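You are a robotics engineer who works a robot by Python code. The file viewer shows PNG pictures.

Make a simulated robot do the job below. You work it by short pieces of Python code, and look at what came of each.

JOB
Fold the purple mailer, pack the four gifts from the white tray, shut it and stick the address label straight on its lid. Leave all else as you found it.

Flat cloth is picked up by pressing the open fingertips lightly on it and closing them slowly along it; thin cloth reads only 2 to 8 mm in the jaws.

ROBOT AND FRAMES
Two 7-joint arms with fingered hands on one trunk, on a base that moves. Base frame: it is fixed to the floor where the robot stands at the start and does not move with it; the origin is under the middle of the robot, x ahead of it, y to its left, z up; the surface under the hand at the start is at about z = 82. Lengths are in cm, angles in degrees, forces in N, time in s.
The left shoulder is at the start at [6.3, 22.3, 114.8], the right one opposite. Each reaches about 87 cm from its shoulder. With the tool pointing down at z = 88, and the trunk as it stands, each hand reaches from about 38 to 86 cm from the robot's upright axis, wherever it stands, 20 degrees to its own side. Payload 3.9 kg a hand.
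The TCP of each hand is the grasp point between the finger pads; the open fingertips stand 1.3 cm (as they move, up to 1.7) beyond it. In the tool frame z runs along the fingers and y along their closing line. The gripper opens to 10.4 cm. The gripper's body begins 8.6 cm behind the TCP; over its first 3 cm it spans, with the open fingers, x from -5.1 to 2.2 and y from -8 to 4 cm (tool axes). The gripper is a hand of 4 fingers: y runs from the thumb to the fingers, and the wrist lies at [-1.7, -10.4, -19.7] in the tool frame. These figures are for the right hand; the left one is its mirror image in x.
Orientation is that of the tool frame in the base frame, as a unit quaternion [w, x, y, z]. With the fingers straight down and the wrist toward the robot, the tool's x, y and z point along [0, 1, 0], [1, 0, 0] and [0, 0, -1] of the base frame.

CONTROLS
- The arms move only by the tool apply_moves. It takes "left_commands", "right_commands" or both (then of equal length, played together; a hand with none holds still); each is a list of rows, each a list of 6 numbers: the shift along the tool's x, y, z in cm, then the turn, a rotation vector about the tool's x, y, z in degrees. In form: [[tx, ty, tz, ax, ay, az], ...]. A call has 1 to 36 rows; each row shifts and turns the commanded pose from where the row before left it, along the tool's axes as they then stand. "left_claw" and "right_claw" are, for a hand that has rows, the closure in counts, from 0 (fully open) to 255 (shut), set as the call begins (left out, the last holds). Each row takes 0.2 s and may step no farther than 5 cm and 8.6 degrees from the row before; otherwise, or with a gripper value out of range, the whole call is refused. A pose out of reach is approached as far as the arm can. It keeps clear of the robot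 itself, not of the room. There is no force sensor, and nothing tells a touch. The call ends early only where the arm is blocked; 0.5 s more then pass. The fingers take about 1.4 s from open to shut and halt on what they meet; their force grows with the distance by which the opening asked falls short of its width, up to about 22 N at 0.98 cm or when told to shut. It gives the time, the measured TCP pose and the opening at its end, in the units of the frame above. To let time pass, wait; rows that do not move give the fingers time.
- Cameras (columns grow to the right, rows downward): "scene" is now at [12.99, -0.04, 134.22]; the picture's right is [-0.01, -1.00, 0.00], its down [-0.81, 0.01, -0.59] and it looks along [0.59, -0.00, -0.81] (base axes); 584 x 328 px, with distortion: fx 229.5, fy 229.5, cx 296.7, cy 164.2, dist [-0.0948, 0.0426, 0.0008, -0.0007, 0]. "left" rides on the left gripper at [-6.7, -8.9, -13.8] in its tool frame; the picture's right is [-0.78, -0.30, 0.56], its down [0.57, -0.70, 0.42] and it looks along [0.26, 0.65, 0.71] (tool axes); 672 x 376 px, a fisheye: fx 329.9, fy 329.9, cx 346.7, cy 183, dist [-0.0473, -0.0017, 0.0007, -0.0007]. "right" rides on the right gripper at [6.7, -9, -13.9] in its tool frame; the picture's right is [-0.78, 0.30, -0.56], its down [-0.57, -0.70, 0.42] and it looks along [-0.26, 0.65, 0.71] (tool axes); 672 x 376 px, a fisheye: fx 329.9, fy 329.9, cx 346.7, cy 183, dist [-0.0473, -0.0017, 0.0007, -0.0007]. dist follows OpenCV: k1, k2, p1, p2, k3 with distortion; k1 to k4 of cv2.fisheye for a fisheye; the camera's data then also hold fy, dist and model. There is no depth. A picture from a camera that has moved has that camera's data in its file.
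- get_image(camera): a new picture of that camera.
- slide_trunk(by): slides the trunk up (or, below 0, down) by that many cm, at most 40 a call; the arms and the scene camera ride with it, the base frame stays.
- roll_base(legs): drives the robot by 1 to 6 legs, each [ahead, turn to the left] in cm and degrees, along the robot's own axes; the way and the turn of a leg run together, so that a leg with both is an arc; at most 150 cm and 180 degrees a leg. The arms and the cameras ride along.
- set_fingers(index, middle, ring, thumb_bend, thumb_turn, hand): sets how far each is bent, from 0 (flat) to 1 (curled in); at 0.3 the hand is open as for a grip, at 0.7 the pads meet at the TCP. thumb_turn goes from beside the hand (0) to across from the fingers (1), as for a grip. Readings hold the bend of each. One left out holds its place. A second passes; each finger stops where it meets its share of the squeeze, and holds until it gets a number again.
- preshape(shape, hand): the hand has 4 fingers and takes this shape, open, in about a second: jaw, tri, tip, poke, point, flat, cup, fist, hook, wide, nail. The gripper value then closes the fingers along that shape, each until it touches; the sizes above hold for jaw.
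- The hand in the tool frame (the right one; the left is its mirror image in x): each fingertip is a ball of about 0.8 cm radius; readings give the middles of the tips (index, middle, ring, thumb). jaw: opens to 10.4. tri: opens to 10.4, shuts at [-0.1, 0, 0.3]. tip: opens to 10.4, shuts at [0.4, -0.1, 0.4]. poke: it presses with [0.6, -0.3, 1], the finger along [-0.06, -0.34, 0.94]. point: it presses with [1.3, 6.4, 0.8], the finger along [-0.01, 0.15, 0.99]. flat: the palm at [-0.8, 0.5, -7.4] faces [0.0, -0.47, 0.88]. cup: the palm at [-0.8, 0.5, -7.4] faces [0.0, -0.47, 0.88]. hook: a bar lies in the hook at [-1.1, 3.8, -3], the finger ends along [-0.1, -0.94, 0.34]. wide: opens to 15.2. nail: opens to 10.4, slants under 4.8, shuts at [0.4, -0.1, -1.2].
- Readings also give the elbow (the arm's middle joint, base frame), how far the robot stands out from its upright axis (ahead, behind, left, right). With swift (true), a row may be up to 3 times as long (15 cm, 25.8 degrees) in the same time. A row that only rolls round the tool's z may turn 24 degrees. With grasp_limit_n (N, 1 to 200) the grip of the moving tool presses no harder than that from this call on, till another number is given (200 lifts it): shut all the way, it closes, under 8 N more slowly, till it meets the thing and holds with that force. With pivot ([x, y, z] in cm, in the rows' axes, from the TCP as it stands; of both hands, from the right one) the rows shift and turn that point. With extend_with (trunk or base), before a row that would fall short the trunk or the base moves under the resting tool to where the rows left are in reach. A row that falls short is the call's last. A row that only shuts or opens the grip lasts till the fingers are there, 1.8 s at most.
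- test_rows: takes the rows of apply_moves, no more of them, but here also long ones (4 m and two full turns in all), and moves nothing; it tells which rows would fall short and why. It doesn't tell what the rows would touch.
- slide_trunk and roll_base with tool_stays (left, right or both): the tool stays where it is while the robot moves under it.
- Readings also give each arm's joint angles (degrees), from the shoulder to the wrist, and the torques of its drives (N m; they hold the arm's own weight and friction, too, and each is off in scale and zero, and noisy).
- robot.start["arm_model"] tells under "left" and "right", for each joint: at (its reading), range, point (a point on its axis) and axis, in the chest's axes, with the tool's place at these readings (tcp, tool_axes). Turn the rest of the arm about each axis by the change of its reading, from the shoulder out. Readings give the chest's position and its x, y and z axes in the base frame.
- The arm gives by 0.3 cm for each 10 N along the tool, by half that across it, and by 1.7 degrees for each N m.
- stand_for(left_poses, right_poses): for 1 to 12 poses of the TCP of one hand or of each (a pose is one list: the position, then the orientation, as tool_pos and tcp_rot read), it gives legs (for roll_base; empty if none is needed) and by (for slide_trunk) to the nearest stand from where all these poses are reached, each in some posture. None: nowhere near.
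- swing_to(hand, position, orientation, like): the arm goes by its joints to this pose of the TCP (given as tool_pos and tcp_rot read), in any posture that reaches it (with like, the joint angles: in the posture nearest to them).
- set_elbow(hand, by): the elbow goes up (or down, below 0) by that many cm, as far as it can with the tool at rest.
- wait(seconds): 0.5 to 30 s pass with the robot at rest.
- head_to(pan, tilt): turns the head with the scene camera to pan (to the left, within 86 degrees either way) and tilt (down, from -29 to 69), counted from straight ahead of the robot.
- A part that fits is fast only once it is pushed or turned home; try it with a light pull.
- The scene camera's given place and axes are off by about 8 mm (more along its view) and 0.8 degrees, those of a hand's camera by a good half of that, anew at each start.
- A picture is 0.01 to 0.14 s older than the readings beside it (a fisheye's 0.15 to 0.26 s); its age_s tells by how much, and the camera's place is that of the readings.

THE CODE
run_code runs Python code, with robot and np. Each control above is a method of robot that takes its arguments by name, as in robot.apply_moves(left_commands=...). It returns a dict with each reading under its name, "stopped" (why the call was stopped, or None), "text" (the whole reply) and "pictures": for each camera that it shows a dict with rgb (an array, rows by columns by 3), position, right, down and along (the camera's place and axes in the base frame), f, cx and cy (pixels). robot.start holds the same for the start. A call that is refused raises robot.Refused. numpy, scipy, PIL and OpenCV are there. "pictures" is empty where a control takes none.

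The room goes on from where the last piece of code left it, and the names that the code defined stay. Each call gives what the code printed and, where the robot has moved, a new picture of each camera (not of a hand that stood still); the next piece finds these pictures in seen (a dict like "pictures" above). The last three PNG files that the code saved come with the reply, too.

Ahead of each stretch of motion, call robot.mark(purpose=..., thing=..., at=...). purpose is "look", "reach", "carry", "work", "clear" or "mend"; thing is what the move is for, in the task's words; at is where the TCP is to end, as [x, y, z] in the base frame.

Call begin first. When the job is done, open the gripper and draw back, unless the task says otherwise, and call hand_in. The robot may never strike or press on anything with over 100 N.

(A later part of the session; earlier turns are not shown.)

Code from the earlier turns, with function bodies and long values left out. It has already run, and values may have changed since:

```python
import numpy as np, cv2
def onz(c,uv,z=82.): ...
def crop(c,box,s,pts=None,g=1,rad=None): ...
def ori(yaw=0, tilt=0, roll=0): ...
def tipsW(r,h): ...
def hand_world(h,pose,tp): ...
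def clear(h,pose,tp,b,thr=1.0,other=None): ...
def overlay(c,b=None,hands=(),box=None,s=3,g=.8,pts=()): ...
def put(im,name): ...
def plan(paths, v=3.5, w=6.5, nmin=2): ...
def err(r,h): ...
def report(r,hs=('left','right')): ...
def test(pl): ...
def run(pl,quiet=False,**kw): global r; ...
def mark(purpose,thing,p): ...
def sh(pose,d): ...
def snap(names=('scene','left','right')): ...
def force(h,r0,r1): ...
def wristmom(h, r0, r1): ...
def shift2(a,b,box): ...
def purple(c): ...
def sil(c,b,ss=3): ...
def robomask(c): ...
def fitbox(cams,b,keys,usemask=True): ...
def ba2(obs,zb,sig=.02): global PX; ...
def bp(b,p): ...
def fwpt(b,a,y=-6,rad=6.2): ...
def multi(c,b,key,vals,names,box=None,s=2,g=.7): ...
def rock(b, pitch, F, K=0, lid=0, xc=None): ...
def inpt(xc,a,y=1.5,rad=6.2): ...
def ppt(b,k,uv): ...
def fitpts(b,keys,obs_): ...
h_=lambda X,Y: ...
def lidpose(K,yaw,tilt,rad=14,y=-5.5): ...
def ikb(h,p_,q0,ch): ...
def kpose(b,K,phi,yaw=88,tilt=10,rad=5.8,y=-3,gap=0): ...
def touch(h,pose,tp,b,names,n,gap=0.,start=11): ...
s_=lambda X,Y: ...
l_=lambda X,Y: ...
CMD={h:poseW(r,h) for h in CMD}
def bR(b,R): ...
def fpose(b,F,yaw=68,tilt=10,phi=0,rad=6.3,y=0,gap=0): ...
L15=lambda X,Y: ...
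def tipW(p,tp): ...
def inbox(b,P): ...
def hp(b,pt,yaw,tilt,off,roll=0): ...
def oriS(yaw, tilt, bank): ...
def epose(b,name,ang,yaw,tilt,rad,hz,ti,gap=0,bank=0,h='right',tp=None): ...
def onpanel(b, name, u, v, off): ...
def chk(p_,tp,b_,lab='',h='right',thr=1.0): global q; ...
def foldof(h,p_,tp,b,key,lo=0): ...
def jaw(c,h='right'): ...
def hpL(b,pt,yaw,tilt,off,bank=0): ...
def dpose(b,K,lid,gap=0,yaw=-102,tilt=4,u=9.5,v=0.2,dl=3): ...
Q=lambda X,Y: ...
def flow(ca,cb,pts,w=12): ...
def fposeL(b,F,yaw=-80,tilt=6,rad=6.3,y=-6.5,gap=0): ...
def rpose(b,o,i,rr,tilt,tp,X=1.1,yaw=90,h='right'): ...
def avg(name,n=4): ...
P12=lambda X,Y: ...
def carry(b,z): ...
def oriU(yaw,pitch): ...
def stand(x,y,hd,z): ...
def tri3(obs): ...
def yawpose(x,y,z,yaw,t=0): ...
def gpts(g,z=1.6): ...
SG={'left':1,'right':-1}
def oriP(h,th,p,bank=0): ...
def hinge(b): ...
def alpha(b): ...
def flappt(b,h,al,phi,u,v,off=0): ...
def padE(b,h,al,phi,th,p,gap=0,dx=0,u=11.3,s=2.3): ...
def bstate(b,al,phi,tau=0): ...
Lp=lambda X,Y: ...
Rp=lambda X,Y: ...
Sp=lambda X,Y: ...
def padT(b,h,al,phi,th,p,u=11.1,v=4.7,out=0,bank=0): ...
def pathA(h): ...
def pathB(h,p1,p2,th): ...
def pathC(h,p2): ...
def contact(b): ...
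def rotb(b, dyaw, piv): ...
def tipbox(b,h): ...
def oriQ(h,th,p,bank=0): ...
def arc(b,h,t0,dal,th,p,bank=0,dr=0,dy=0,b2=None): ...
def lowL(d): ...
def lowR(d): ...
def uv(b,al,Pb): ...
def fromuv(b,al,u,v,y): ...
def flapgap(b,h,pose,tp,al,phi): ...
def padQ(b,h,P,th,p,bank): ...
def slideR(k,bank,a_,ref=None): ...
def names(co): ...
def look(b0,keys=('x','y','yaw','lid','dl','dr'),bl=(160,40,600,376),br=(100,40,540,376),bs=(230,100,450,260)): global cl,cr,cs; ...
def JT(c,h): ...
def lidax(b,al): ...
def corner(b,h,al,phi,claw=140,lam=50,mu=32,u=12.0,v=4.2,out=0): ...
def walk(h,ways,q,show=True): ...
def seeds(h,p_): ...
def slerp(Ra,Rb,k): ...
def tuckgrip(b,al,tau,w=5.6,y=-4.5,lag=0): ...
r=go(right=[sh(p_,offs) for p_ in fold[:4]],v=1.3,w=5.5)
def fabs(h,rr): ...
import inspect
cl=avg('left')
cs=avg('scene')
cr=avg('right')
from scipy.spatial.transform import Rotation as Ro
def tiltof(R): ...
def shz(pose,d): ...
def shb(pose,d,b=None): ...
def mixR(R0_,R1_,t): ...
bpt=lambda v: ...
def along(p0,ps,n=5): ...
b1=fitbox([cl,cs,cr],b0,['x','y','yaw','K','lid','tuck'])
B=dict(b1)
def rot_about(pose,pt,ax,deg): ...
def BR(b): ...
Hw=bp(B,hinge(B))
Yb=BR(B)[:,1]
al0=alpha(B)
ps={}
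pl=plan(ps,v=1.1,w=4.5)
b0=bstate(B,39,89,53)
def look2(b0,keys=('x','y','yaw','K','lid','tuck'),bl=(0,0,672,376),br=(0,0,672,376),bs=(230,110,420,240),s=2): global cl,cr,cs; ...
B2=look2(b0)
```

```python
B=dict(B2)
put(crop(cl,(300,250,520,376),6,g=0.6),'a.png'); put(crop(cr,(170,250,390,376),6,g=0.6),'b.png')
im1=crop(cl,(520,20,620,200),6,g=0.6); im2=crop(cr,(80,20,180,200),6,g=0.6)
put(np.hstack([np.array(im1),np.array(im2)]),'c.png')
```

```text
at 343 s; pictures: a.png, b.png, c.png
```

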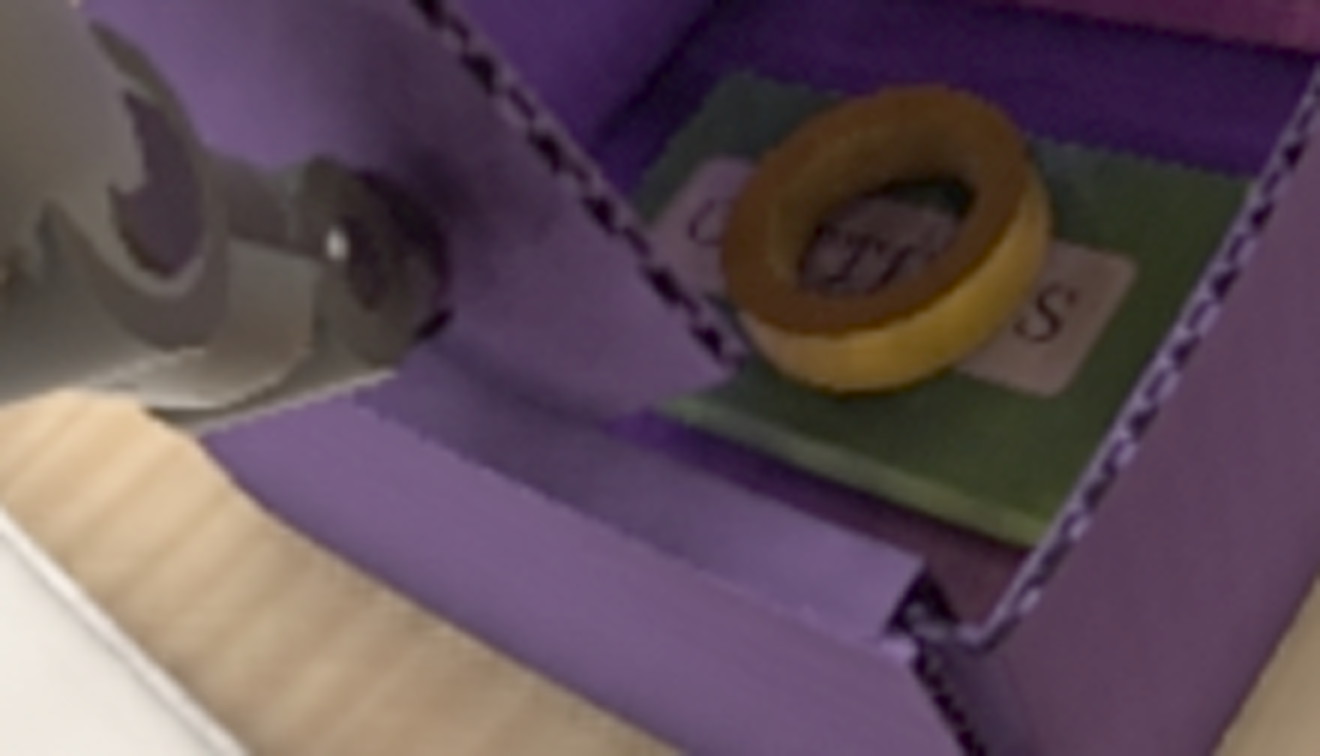

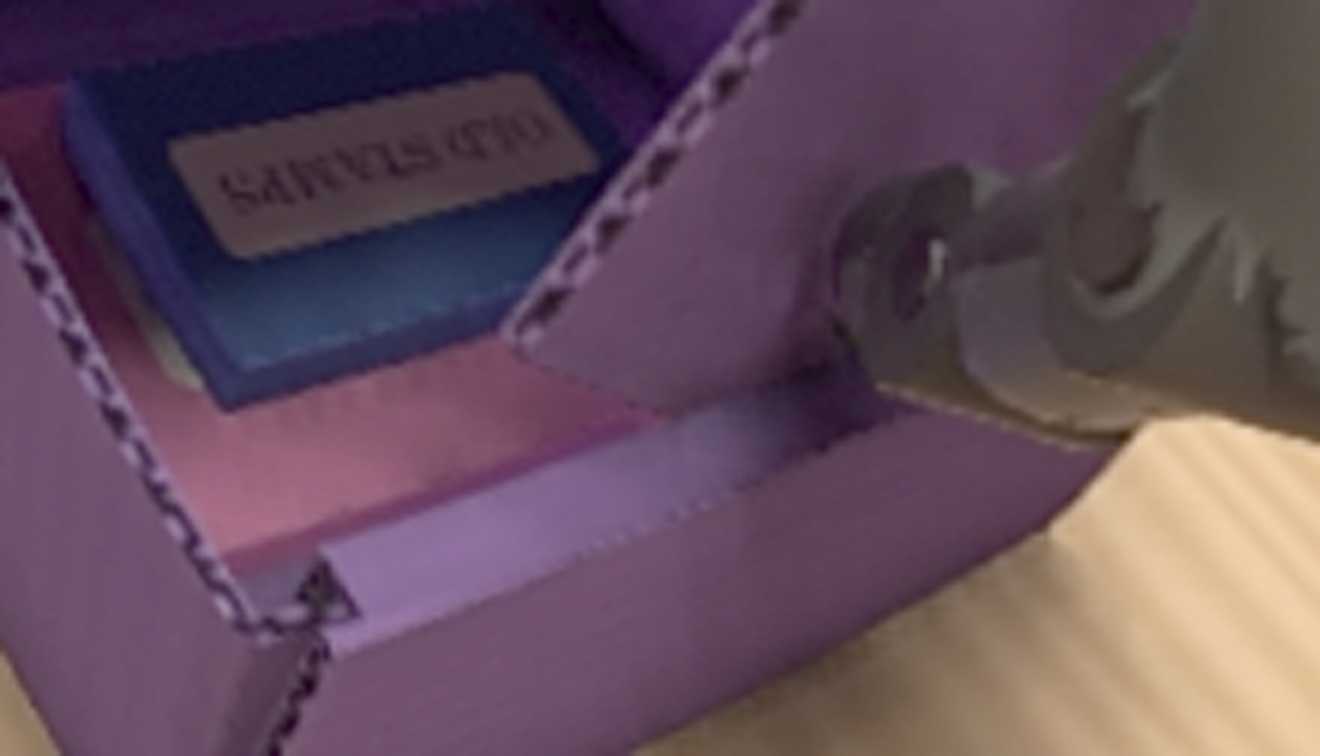

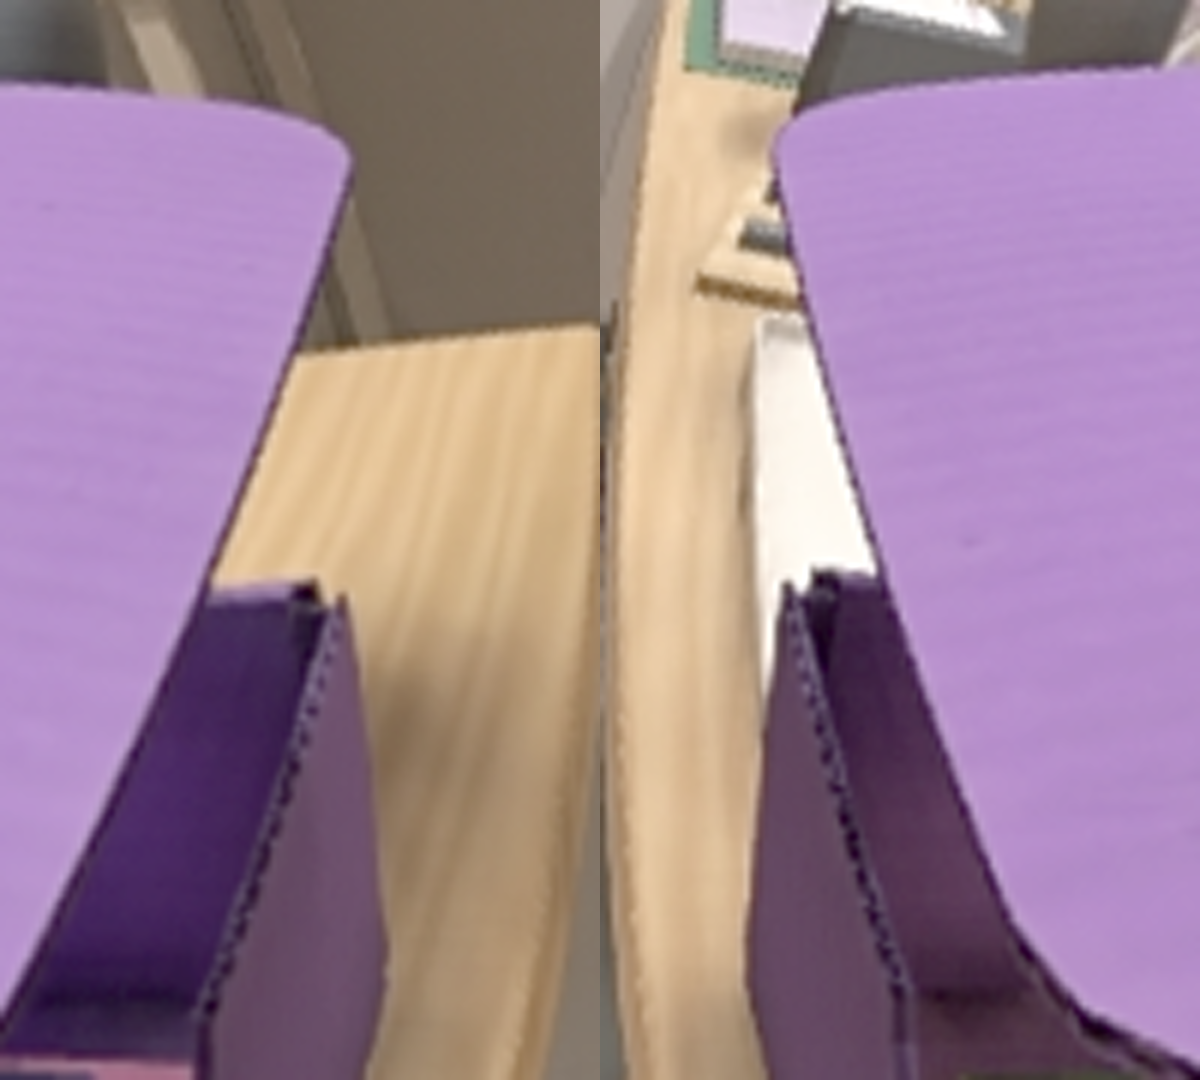

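```python
def tb(obs):
    o=tri3(obs); p=o[0] if isinstance(o,tuple) else o
    return inbox(B,np.array(p)).round(2), (o[1:] if isinstance(o,tuple) else None)
print('FL',tb([(cl,(464.2,356.7)),(cr,(111.7,118))]))
print('FR',tb([(cr,(211.7,355)),(cl,(577,120))]))
print('strip L front inner',tb([(cl,(300+925/6,250+560/6)),(cr,(80+215/6,20+580/6))]))
print('strip R front inner',tb([(cr,(170+320/6,250+545/6)),(cl,(520+300/6,20+590/6))]))
print('crease L',tb([(cl,(340,179)),(cr,(185,32))]),'crease R',tb([(cr,(342,170)),(cl,(502,34))]))
# tuck edge: tangent rays from both cams -> points on plane through crease
for nm,c,pp in (('l',cl,(578.5,46.5)),('l',cl,(555,118)),('l',cl,(528,180)),('r',cr,(109.3,46)),('r',cr,(126,116)),('r',cr,(150,178))):
    out=[]
    for z in (15.2,15.6,16.0):
        out.append(inbox(B,np.array(onz(c,pp,z))).round(2).tolist())
    print(nm,out)
for z in (15.2,15.6,16): print('scene',[inbox(B,np.array(onz(cs,(230+x/6,110+y/6),z))).round(2).tolist() for x,y in ((400,520),(750,510))])
e,n=lidax(B,alpha(B)); H=hinge(B); C=H+15.4*e; th=np.radians(B['tuck']-alpha(B)); print('model crease',C.round(2),'edge',(C+7.2*np.array([-np.cos(th),0,-np.sin(th)])).round(2))
```

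```text
FL (array([[-8.11, 12.32,  7.83]]), ([0.09, 0.09],))
FR (array([[ -8.45, -12.05,   7.63]]), ([0.12, 0.12],))
strip L front inner (array([[-7.6 , 12.02,  8.25]]), ([0.27, 0.27],))
strip R front inner (array([[ -7.72, -11.73,   8.08]]), ([0.22, 0.22],))
crease L (array([[-4.05, 10.81, 17.56]]), ([0.17, 0.17],)) crease R (array([[ -4.17, -10.66,  17.57]]), ([0.13, 0.13],))
l [[[-11.12, -9.77, 15.2]], [[-11.38, -8.18, 15.6]], [[-11.63, -6.6, 16.0]]]
l [[[-10.92, 3.02, 15.2]], [[-11.18, 3.86, 15.6]], [[-11.44, 4.7, 16.0]]]
l [[[-10.82, 7.97, 15.2]], [[-11.09, 8.52, 15.6]], [[-11.36, 9.07, 16.0]]]
r [[[-10.79, 10.47, 15.2]], [[-11.05, 8.85, 15.6]], [[-11.31, 7.24, 16.0]]]
r [[[-11.02, -2.73, 15.2]], [[-11.26, -3.58, 15.6]], [[-11.51, -4.44, 16.0]]]
r [[[-10.98, -7.84, 15.2]], [[-11.23, -8.4, 15.6]], [[-11.48, -8.95, 16.0]]]
scene [[[-10.89, 7.33, 15.2]], [[-11.09, -7.73, 15.2]]]
scene [[[-11.1, 7.34, 15.6]], [[-11.29, -7.6, 15.6]]]
scene [[[-11.3, 7.35, 16.0]], [[-11.5, -7.48, 16.0]]]
model crease [-3.81  0.   17.45] edge [-10.73   0.    15.46]
at 343 s; pictures: none, as the robot has not moved
```

```python
B['dl']=89; B['dr']=89; B['F']=87.5
CLW=116
Jt=JT(CLW,'left'); print(Jt.round(2))
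Cx=np.array([-4.0,0,17.45]); YT=-1.0
def thumbpose(th,w,tilt,off=0.95,C=Cx,y=YT,claw=CLW):
    a=np.radians(th); t_=np.array([-np.cos(a),0,-np.sin(a)]); m=np.array([-np.sin(a),0,np.cos(a)])
    pt=C+w*t_+off*m+np.array([0,y,0])
    R=bR(B,ori(0,tilt))
    return (bp(B,pt)-R@JT(claw,'left')[3],R)
for tilt in (10,12,14):
    q=thumbpose(69,4.3,tilt); T=inbox(B,tipW(q,Jt)); print(tilt,T.round(1).tolist(),np.array(uv(B,alpha(B),T)).round(2).tolist())
TI=12
hov=thumbpose(17,5.0,TI,off=2.2)
foldL=[thumbpose(th,w,TI) for th,w in ((17,5.0),(30,4.82),(43,4.65),(56,4.47),(69,4.3))]
cL=CMD['left']
via=[(cL[0]+BR(B)@np.array([-0.6,2.2,4.2]),mixR(cL[1],hov[1],0.2)),(bpt([-3.0,11.5,21.3]),mixR(cL[1],hov[1],0.6)),(hov[0]+BR(B)@np.array([0,3.5,1.6]),mixR(cL[1],hov[1],0.95)),hov]
oth=(CMD['right'],JT(140,'right'))
import itertools
for q in along(cL,via,3):
    print(inbox(B,q[0]).round(1),clear('left',q,Jt,B,thr=1.2))
for q,th in zip(foldL,(17,30,43,56,69)):
    print(th,clear('left',q,Jt,bstate(B,alpha(B),89,th+alpha(B)),thr=1.0))
Hw=bp(B,hinge(B)); Yb=BR(B)[:,1]
low=[rot_about(foldL[-1],Hw,Yb,-d) for d in (6,12,17)]
for q,d in zip(low,(6,12,17)):
    print(d,inbox(B,tipW(q,Jt)).round(1).tolist(),clear('left',q,Jt,bstate(B,alpha(B)-d,89,107),thr=1.0))
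pl=plan({'left':via+foldL+low},v=3,w=7); t=test(pl)
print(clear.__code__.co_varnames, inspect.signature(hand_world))
```

```text
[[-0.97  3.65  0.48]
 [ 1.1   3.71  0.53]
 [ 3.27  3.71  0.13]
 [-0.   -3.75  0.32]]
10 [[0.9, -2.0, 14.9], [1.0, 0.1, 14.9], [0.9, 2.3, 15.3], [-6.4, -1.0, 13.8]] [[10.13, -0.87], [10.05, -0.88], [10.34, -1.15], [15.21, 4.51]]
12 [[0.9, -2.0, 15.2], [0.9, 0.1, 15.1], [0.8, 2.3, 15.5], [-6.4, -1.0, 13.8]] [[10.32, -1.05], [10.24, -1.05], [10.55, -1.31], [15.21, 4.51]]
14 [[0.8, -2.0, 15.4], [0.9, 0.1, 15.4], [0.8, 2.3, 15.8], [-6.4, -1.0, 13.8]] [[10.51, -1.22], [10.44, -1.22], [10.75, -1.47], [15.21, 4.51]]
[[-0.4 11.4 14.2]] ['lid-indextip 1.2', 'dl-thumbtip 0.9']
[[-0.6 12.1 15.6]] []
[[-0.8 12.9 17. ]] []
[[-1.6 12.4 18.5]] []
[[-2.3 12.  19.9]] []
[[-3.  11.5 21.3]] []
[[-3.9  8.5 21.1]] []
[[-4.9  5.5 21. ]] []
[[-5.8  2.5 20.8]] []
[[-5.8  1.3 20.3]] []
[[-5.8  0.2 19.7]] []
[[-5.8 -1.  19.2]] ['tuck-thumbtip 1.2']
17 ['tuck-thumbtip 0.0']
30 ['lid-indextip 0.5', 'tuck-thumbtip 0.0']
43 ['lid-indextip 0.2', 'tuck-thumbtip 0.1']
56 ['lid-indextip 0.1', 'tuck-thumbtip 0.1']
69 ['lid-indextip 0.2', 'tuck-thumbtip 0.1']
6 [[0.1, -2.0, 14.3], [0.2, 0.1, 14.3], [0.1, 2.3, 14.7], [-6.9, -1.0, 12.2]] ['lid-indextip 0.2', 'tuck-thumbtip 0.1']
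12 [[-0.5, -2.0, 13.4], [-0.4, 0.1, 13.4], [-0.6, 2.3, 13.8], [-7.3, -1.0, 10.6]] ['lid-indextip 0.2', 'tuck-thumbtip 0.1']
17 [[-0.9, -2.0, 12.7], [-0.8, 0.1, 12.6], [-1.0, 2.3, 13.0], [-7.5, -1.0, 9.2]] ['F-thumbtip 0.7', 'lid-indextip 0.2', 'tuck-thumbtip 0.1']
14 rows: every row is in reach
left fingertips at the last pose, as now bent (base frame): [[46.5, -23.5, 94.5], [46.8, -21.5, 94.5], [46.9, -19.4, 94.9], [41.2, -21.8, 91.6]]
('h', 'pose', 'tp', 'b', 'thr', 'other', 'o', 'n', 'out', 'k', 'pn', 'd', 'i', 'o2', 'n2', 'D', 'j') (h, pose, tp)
at 343 s; pictures: scene
```

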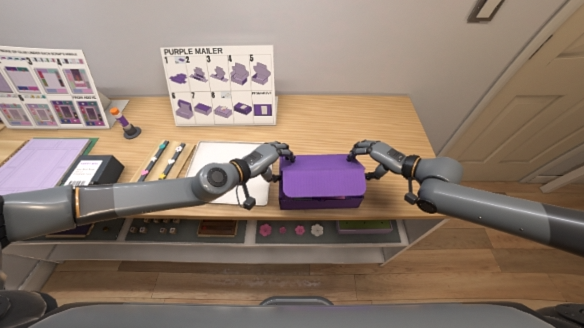

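```python
foldL=[thumbpose(th,w,ti) for th,w,ti in ((17,5.0,14),(30,4.82,16),(43,4.65,16),(56,4.47,14),(69,4.3,11.5))]
hov=thumbpose(17,5.0,14,off=1.9)
via[-1]=hov
ok=True
for q in via+foldL:
    c=clear('left',q,Jt,B,thr=3.0,other=('right',CMD['right'],JT(140,'right')))
    c=[x for x in c if x.startswith('HAND')]
    if c: print(c); ok=False
pl=plan({'left':via},v=2.6,w=6.5); t=test(pl)
if ok and 'every row is in reach' in t:
    mark('reach','tuck flap of the purple mailer',hov[0])
    run(pl,left_claw=CLW)
    B2=look2(B)
```

```text
Traceback (most recent call last):
  File "code223", line 7, in <module>
    c=clear('left',q,Jt,B,thr=3.0,other=('right',CMD['right'],JT(140,'right')))
ValueError: too many values to unpack (expected 2)
at 343 s; pictures: none, as the robot has not moved
```

```python
def handgap(pa,ta,pb,tb_):
    A=hand_world('left',pa,ta); Bq=hand_world('right',pb,tb_)
    oa,na=A[0],A[1]; ob,nb=Bq[0],Bq[1]
    D=np.linalg.norm(oa[:,None,:3]-ob[None,:,:3],axis=2)-oa[:,None,3]-ob[None,:,3]
    i,j=np.unravel_index(D.argmin(),D.shape)
    return round(float(D.min()),1),na[i],nb[j]
gaps=[handgap(q,Jt,CMD['right'],JT(140,'right')) for q in via+foldL]; print(gaps)
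ok=min(g[0] for g in gaps)>2
pl=plan({'left':via},v=2.6,w=6.5); t=test(pl)
if ok and 'every row is in reach' in t:
    mark('reach','tuck flap of the purple mailer',hov[0])
    run(pl,left_claw=CLW)
    B2=look2(B)
```

```text
[(17.3, 'indextip', 'index'), (17.4, 'indextip', 'index'), (9.9, 'indextip', 'index'), (6.4, 'indextip', 'index'), (6.1, 'indextip', 'index'), (5.9, 'index', 'index'), (5.5, 'index', 'index'), (5.1, 'index', 'index'), (4.9, 'index', 'index')]
11 rows: every row is in reach
left fingertips at the last pose, as now bent (base frame): [[45.3, -23.4, 101.5], [45.6, -21.3, 101.5], [45.8, -19.2, 101.8], [39.4, -21.5, 100.0]]
left tcp [-12.1   13.92  19.17] err [0.07 0.07 0.14] [-0.  -0.3 -0.1] w 5.56 bend [0.48, 0.49, 0.48, 0.49, 1.0]
   tips [[-8.47, 13.06, 19.63], [-8.59, 15.06, 19.79], [-8.76, 17.34, 20.07], [-15.62, 13.77, 18.02]]
   q [72.1, 27.1, -95.7, 121.6, 18.2, -100.0, 117.0] tq [13.81, 4.25, 8.35, 2.58, -1.56, -0.35, 0.07] elb [-20.  49.  41.]
{'x': -6.44, 'y': 15.25, 'yaw': 2.07, 'K': 87.42, 'lid': 54.72, 'tuck': 54.21} alpha 37.9 hinge [8.36 0.   8.01]
left [[-2.1, -2.1, 19.6], [-2.2, -0.1, 19.8], [-2.2, 2.2, 20.1], [-9.2, -1.1, 18.0]] [[15.4, -2.8], [15.5, -2.8], [15.8, -3.0], [20.0, 2.9]]
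right [[1.3, -8.8, 14.0], [2.6, -10.3, 13.6], [3.9, -12.1, 13.6], [-2.5, -12.9, 10.8]] [[9.2, -0.4], [7.9, -0.9], [7.0, -1.7], [10.3, 4.5]]
at 345 s; pictures: scene, left, a.png, b.png, c.png
```

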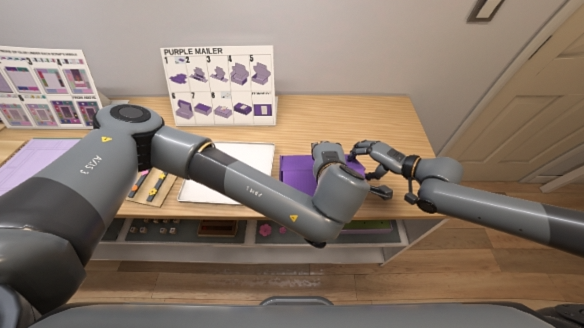

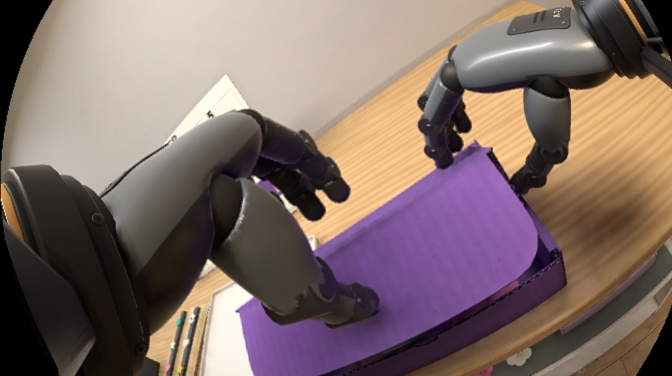

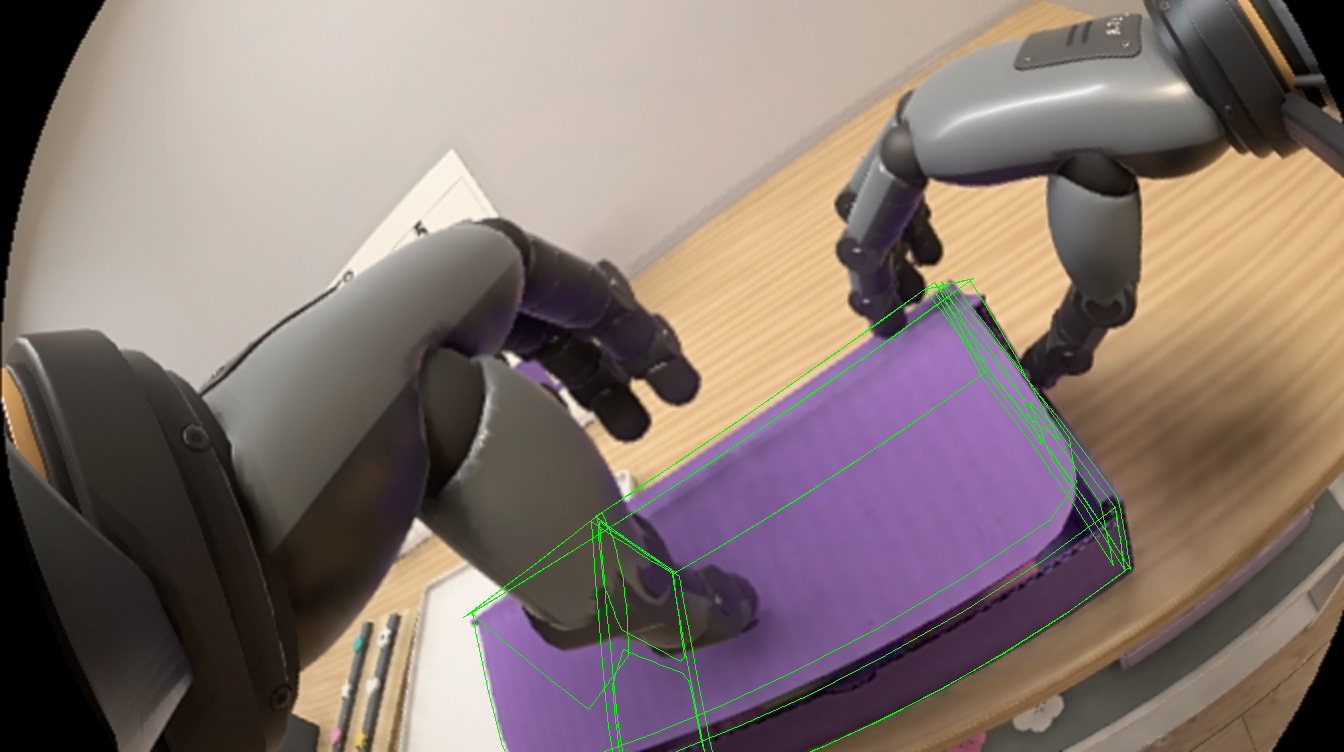

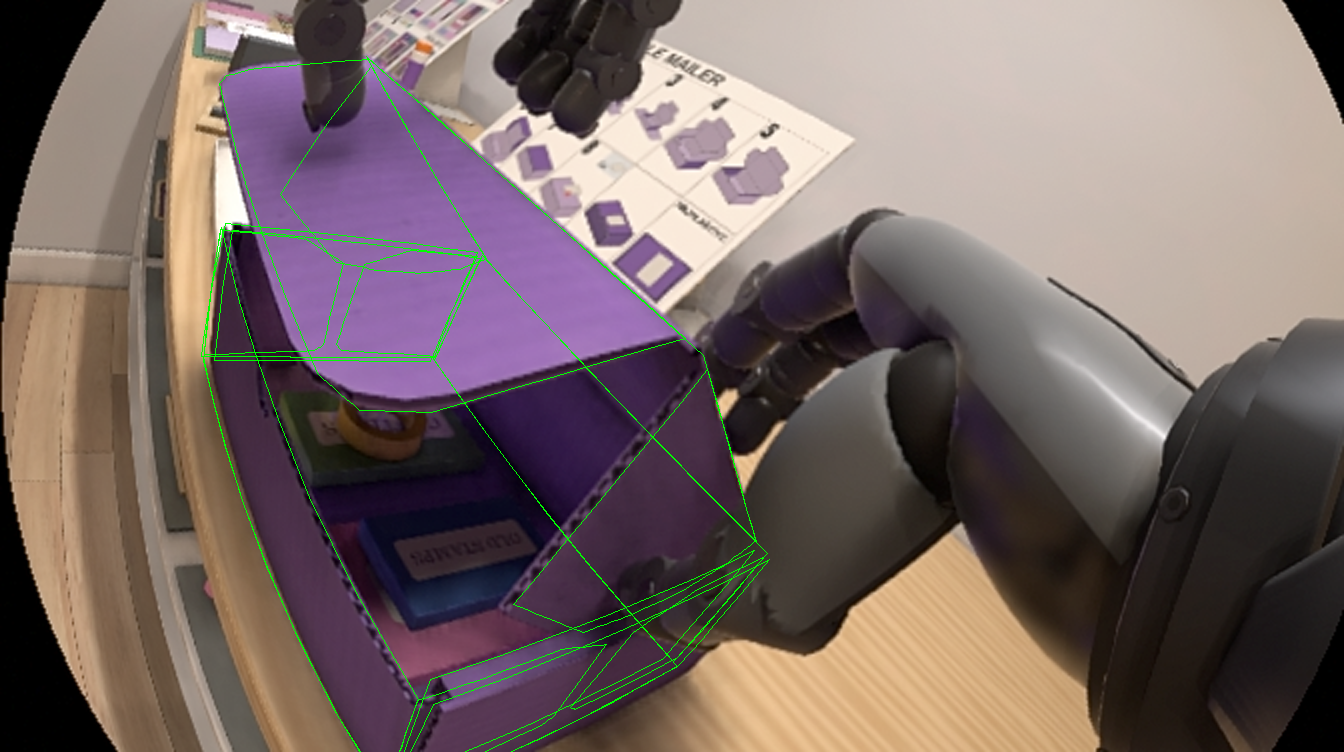

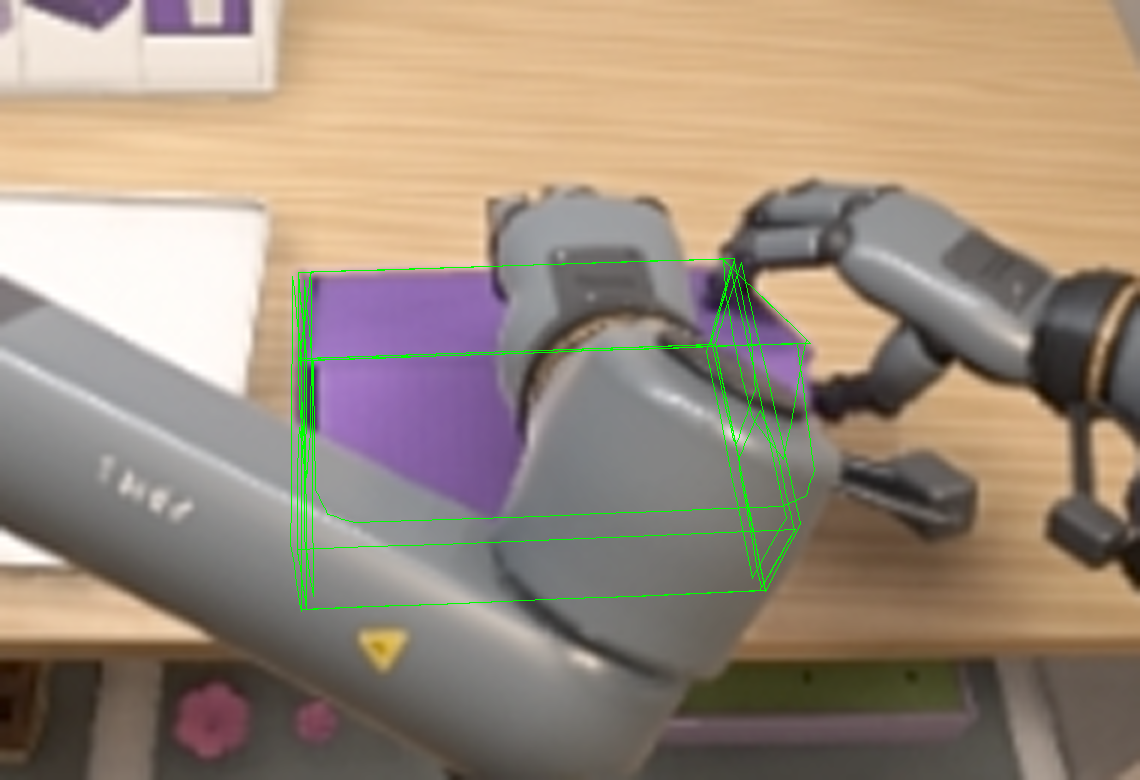

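```python
pl=plan({'left':foldL},v=0.8,w=4); t=test(pl)
if 'every row is in reach' in t:
    mark('work','tuck flap of the purple mailer',foldL[-1][0])
    run(pl)
    b0=dict(B); b0['tuck']=103
    B2=look2(b0,br=(60,0,460,376),bl=(200,100,620,376),s=3)
```

```text
8 rows: every row is in reach
left fingertips at the last pose, as now bent (base frame): [[48.7, -23.9, 97.2], [49.0, -21.8, 97.3], [49.2, -19.6, 97.6], [41.7, -21.9, 95.9]]
left tcp [-9.25 14.06 14.92] err [-0.03  0.11  0.08] [-0.1  0.2 -0.2] w 5.65 bend [0.48, 0.49, 0.48, 0.49, 1.0]
   tips [[-5.6, 13.21, 15.2], [-5.71, 15.2, 15.36], [-5.87, 17.48, 15.64], [-12.96, 14.06, 13.85]]
   q [70.7, 27.3, -97.5, 114.1, 18.3, -91.1, 116.0] tq [14.77, 4.96, 8.45, 0.76, -1.69, -0.3, 0.2] elb [-20.  49.  40.]
{'x': -5.31, 'y': 15.14, 'yaw': -1.22, 'K': 89.84, 'lid': 54.75, 'tuck': 93.06} alpha 35.4 hinge [8.02 0.   8.02]
left [[-0.2, -1.9, 15.2], [-0.4, 0.1, 15.4], [-0.6, 2.3, 15.6], [-7.6, -1.2, 13.9]] [[10.9, -1.1], [11.1, -1.1], [11.4, -1.2], [16.1, 4.3]]
right [[0.5, -8.8, 13.9], [2.1, -10.1, 13.5], [3.4, -11.8, 13.6], [-2.9, -13.0, 10.8]] [[9.5, -0.5], [8.0, -1.0], [7.0, -1.9], [10.5, 4.1]]
at 347 s; pictures: scene, left, a.png, b.png, c.png
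```

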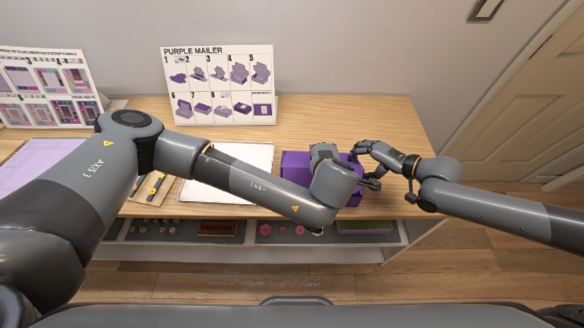

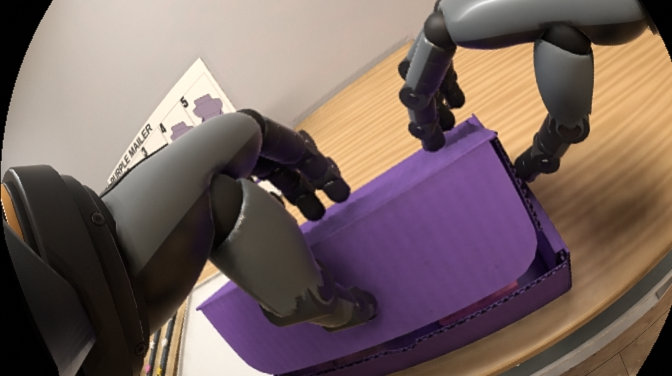

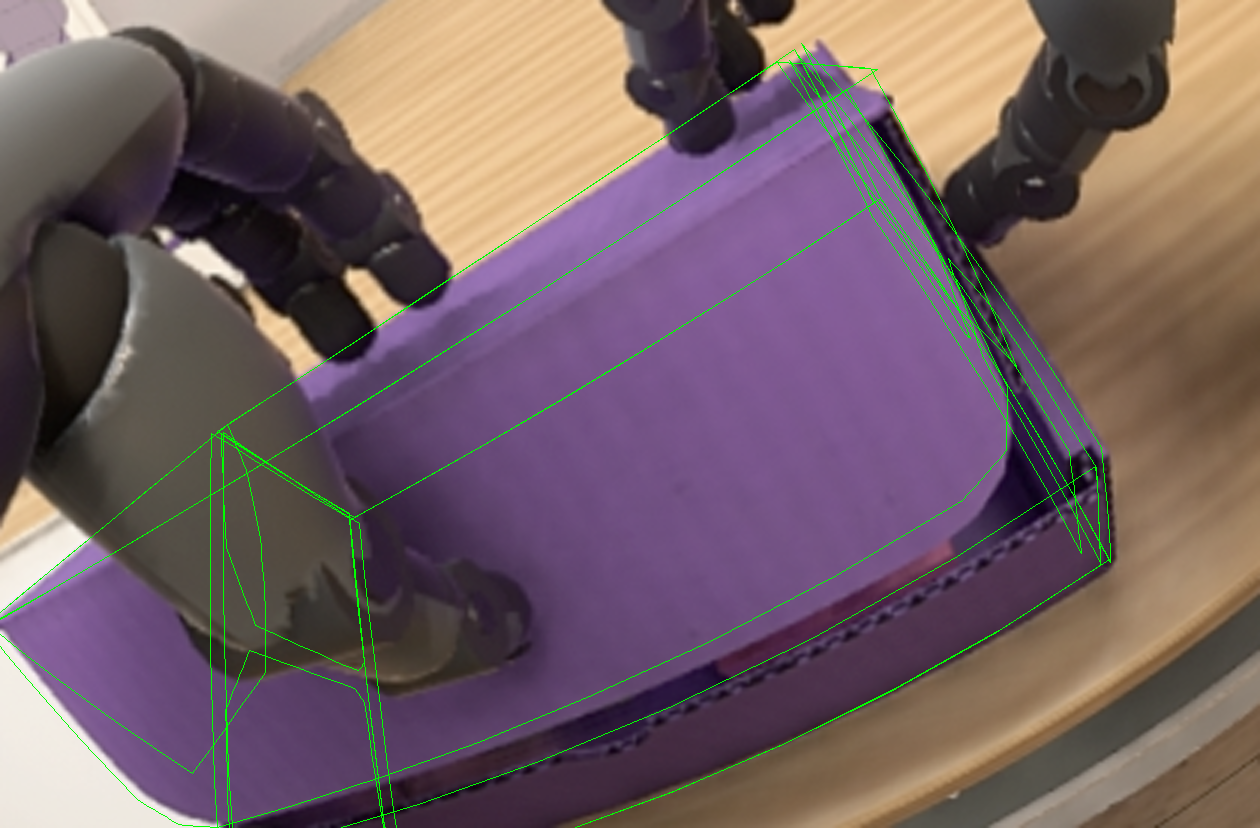

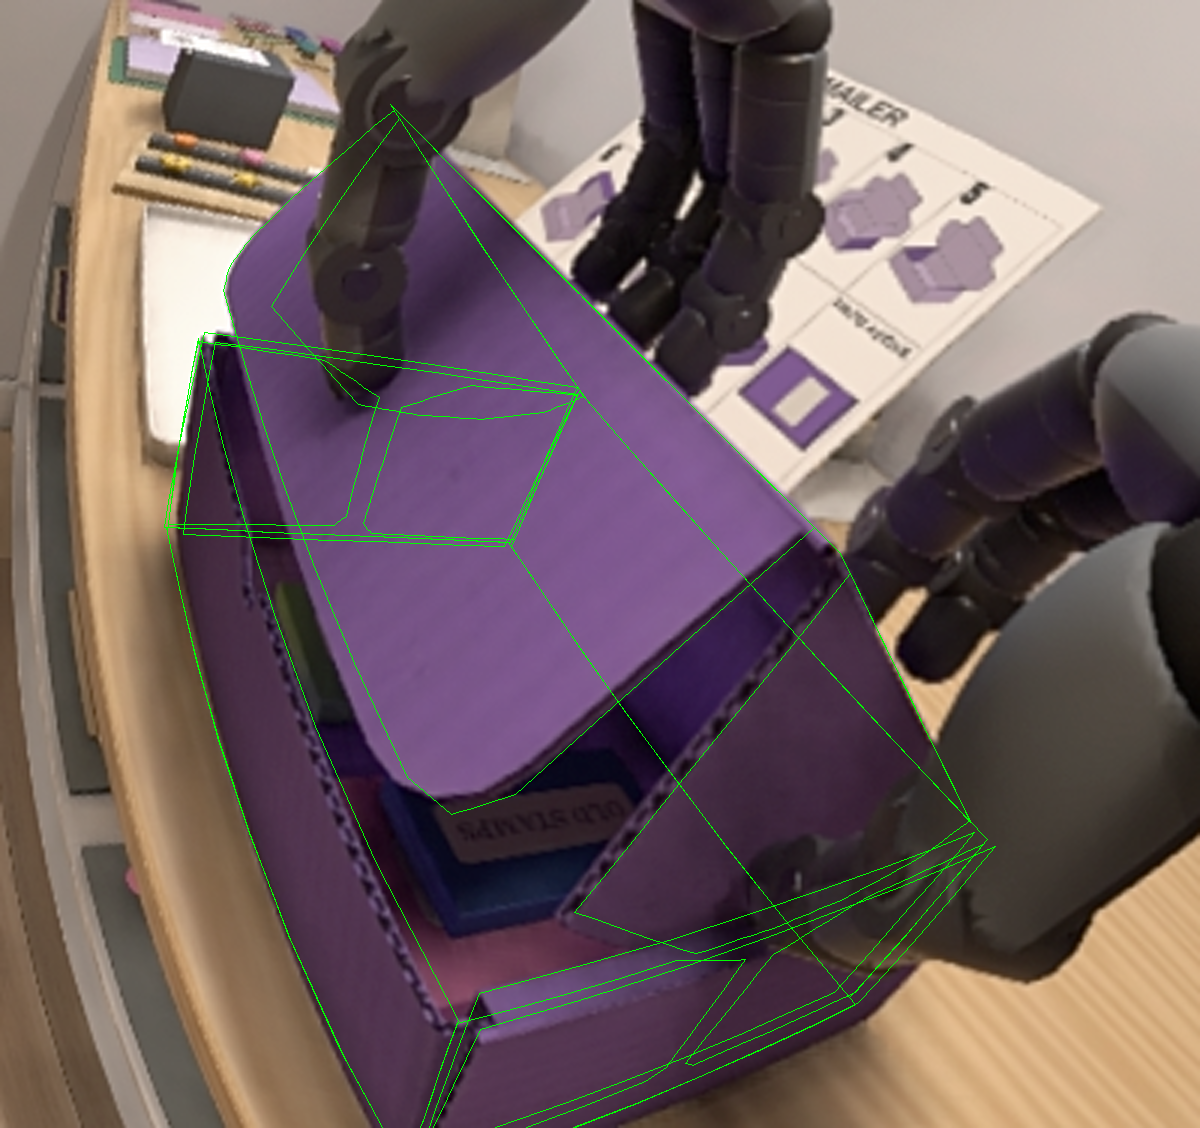

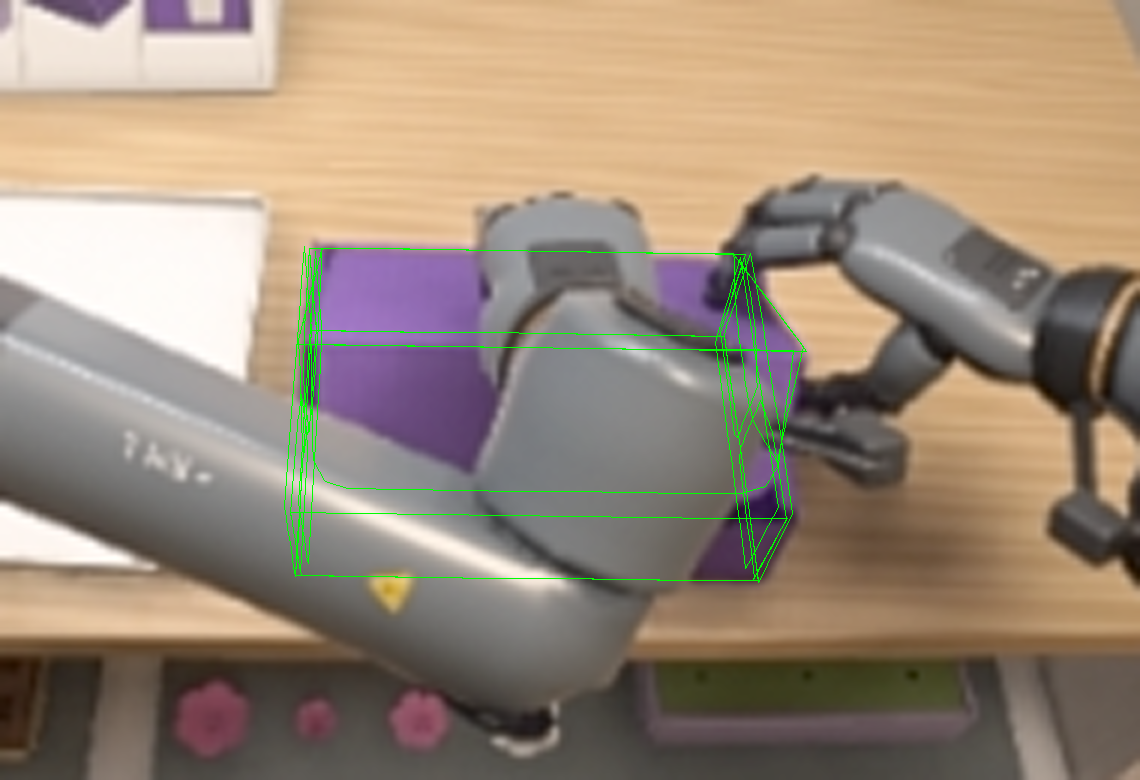

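```python
b0=dict(B2); b0['F']=85; b0['K']=89
b1=fitbox([cl,cs,cr],b0,['x','y','yaw','F','K','lid','tuck'])
print({k:round(b1[k],2) for k in ('x','y','yaw','F','K','lid','tuck')},alpha(b1),hinge(b1))
B=dict(b1)
bpt=lambda v: bp(B,np.array(v,float))
Jr=JT(140,'right')
def backstop(gap,yaw=85,tilt=0,y=-2.0,z=5.8):
    R=bR(B,ori(yaw,tilt))
    return (bpt([8.15+0.8+0.6+gap,y,z]),R)
for yaw in (80,85,90):
    for tilt in (0,15):
        q=backstop(0,yaw,tilt)
        print(yaw,tilt,inbox(B,tipW(q,Jr)).round(1).tolist(),clear('right',q,Jr,B,thr=0.8),handgap(CMD['left'],Jt,q,Jr))
cR=CMD['right']
bs_=backstop(1.6,85,10)
viaR=[(cR[0]+BR(B)@np.array([0.8,-2.0,2.4]),mixR(cR[1],bs_[1],0.1)),(bpt([7,-13.5,14]),mixR(cR[1],bs_[1],0.55)),(bpt([12,-6.5,10]),mixR(cR[1],bs_[1],0.9)),bs_]
for q in along(cR,viaR,3): print(inbox(B,q[0]).round(1),clear('right',q,Jr,B,thr=1.2),handgap(CMD['left'],Jt,q,Jr))
pl=plan({'right':viaR},v=2.6,w=6.5); t=test(pl)
put(overlay(cl,B,box=(200,100,620,376),s=3),'a.png'); put(overlay(cr,B,box=(60,0,460,376),s=3),'b.png')
```

```text
{'x': -5.35, 'y': 15.03, 'yaw': -2.46, 'F': 89.0, 'K': 90.38, 'lid': 53.71, 'tuck': 92.1} 35.910000000000004 [7.9476056  0.         8.01982625]
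80 0 [[9.2, 1.3, 5.3], [11.2, 1.0, 5.3], [13.3, 0.6, 5.7], [9.0, -5.2, 5.5]] ['K-thumb -0.3', 'lid-thumb -0.2'] (5.5, 'index', 'cam')
80 15 [[9.2, 1.3, 6.2], [11.2, 1.0, 6.1], [13.3, 0.5, 6.5], [9.0, -5.0, 4.6]] ['K-thumb -0.7', 'lid-thumb -0.7'] (6.3, 'index', 'palm')
85 0 [[8.9, 1.2, 5.3], [10.9, 1.1, 5.3], [13.0, 0.9, 5.7], [9.3, -5.3, 5.5]] ['K-index 0.0', 'lid-index 0.0'] (6.2, 'index', 'palm')
85 15 [[8.9, 1.3, 6.2], [10.9, 1.1, 6.1], [13.0, 0.9, 6.5], [9.3, -5.1, 4.6]] ['K-thumb -0.3', 'lid-thumb -0.3'] (6.4, 'index', 'palm')
90 0 [[8.6, 1.2, 5.3], [10.6, 1.2, 5.3], [12.8, 1.2, 5.7], [9.5, -5.3, 5.5]] ['K-index -0.4', 'lid-index -0.4'] (6.3, 'index', 'palm')
90 15 [[8.6, 1.2, 6.2], [10.6, 1.2, 6.1], [12.8, 1.1, 6.5], [9.5, -5.1, 4.6]] ['K-index -0.2', 'lid-index -0.2'] (6.5, 'index', 'palm')
[[ -0.3 -11.7  13.6]] ['lid-indextip 0.7'] (5.5, 'index', 'index')
[[ -0.  -12.3  14.4]] [] (6.0, 'index', 'index')
[[  0.2 -13.   15.2]] [] (6.6, 'index', 'index')
[[  2.5 -13.2  14.8]] [] (7.0, 'index', 'index')
[[  4.7 -13.3  14.4]] [] (7.8, 'index', 'index')
[[  7.  -13.5  14. ]] [] (8.8, 'index', 'index')
[[  8.7 -11.2  12.7]] [] (8.2, 'index', 'index')
[[10.3 -8.8 11.3]] [] (8.4, 'index', 'index')
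[[12.  -6.5 10. ]] [] (9.0, 'index', 'index')
[[11.7 -5.   8.6]] [] (8.4, 'index', 'palm')
[[11.4 -3.5  7.2]] [] (8.1, 'index', 'palm')
[[11.1 -2.   5.8]] [] (7.9, 'index', 'palm')
12 rows: every row is in reach
right fingertips at the last pose, as now bent (base frame): [[59.6, -23.4, 87.7], [61.6, -23.9, 87.7], [63.6, -24.6, 88.1], [58.7, -29.5, 86.7]]
at 347 s; pictures: scene, a.png, b.png
```

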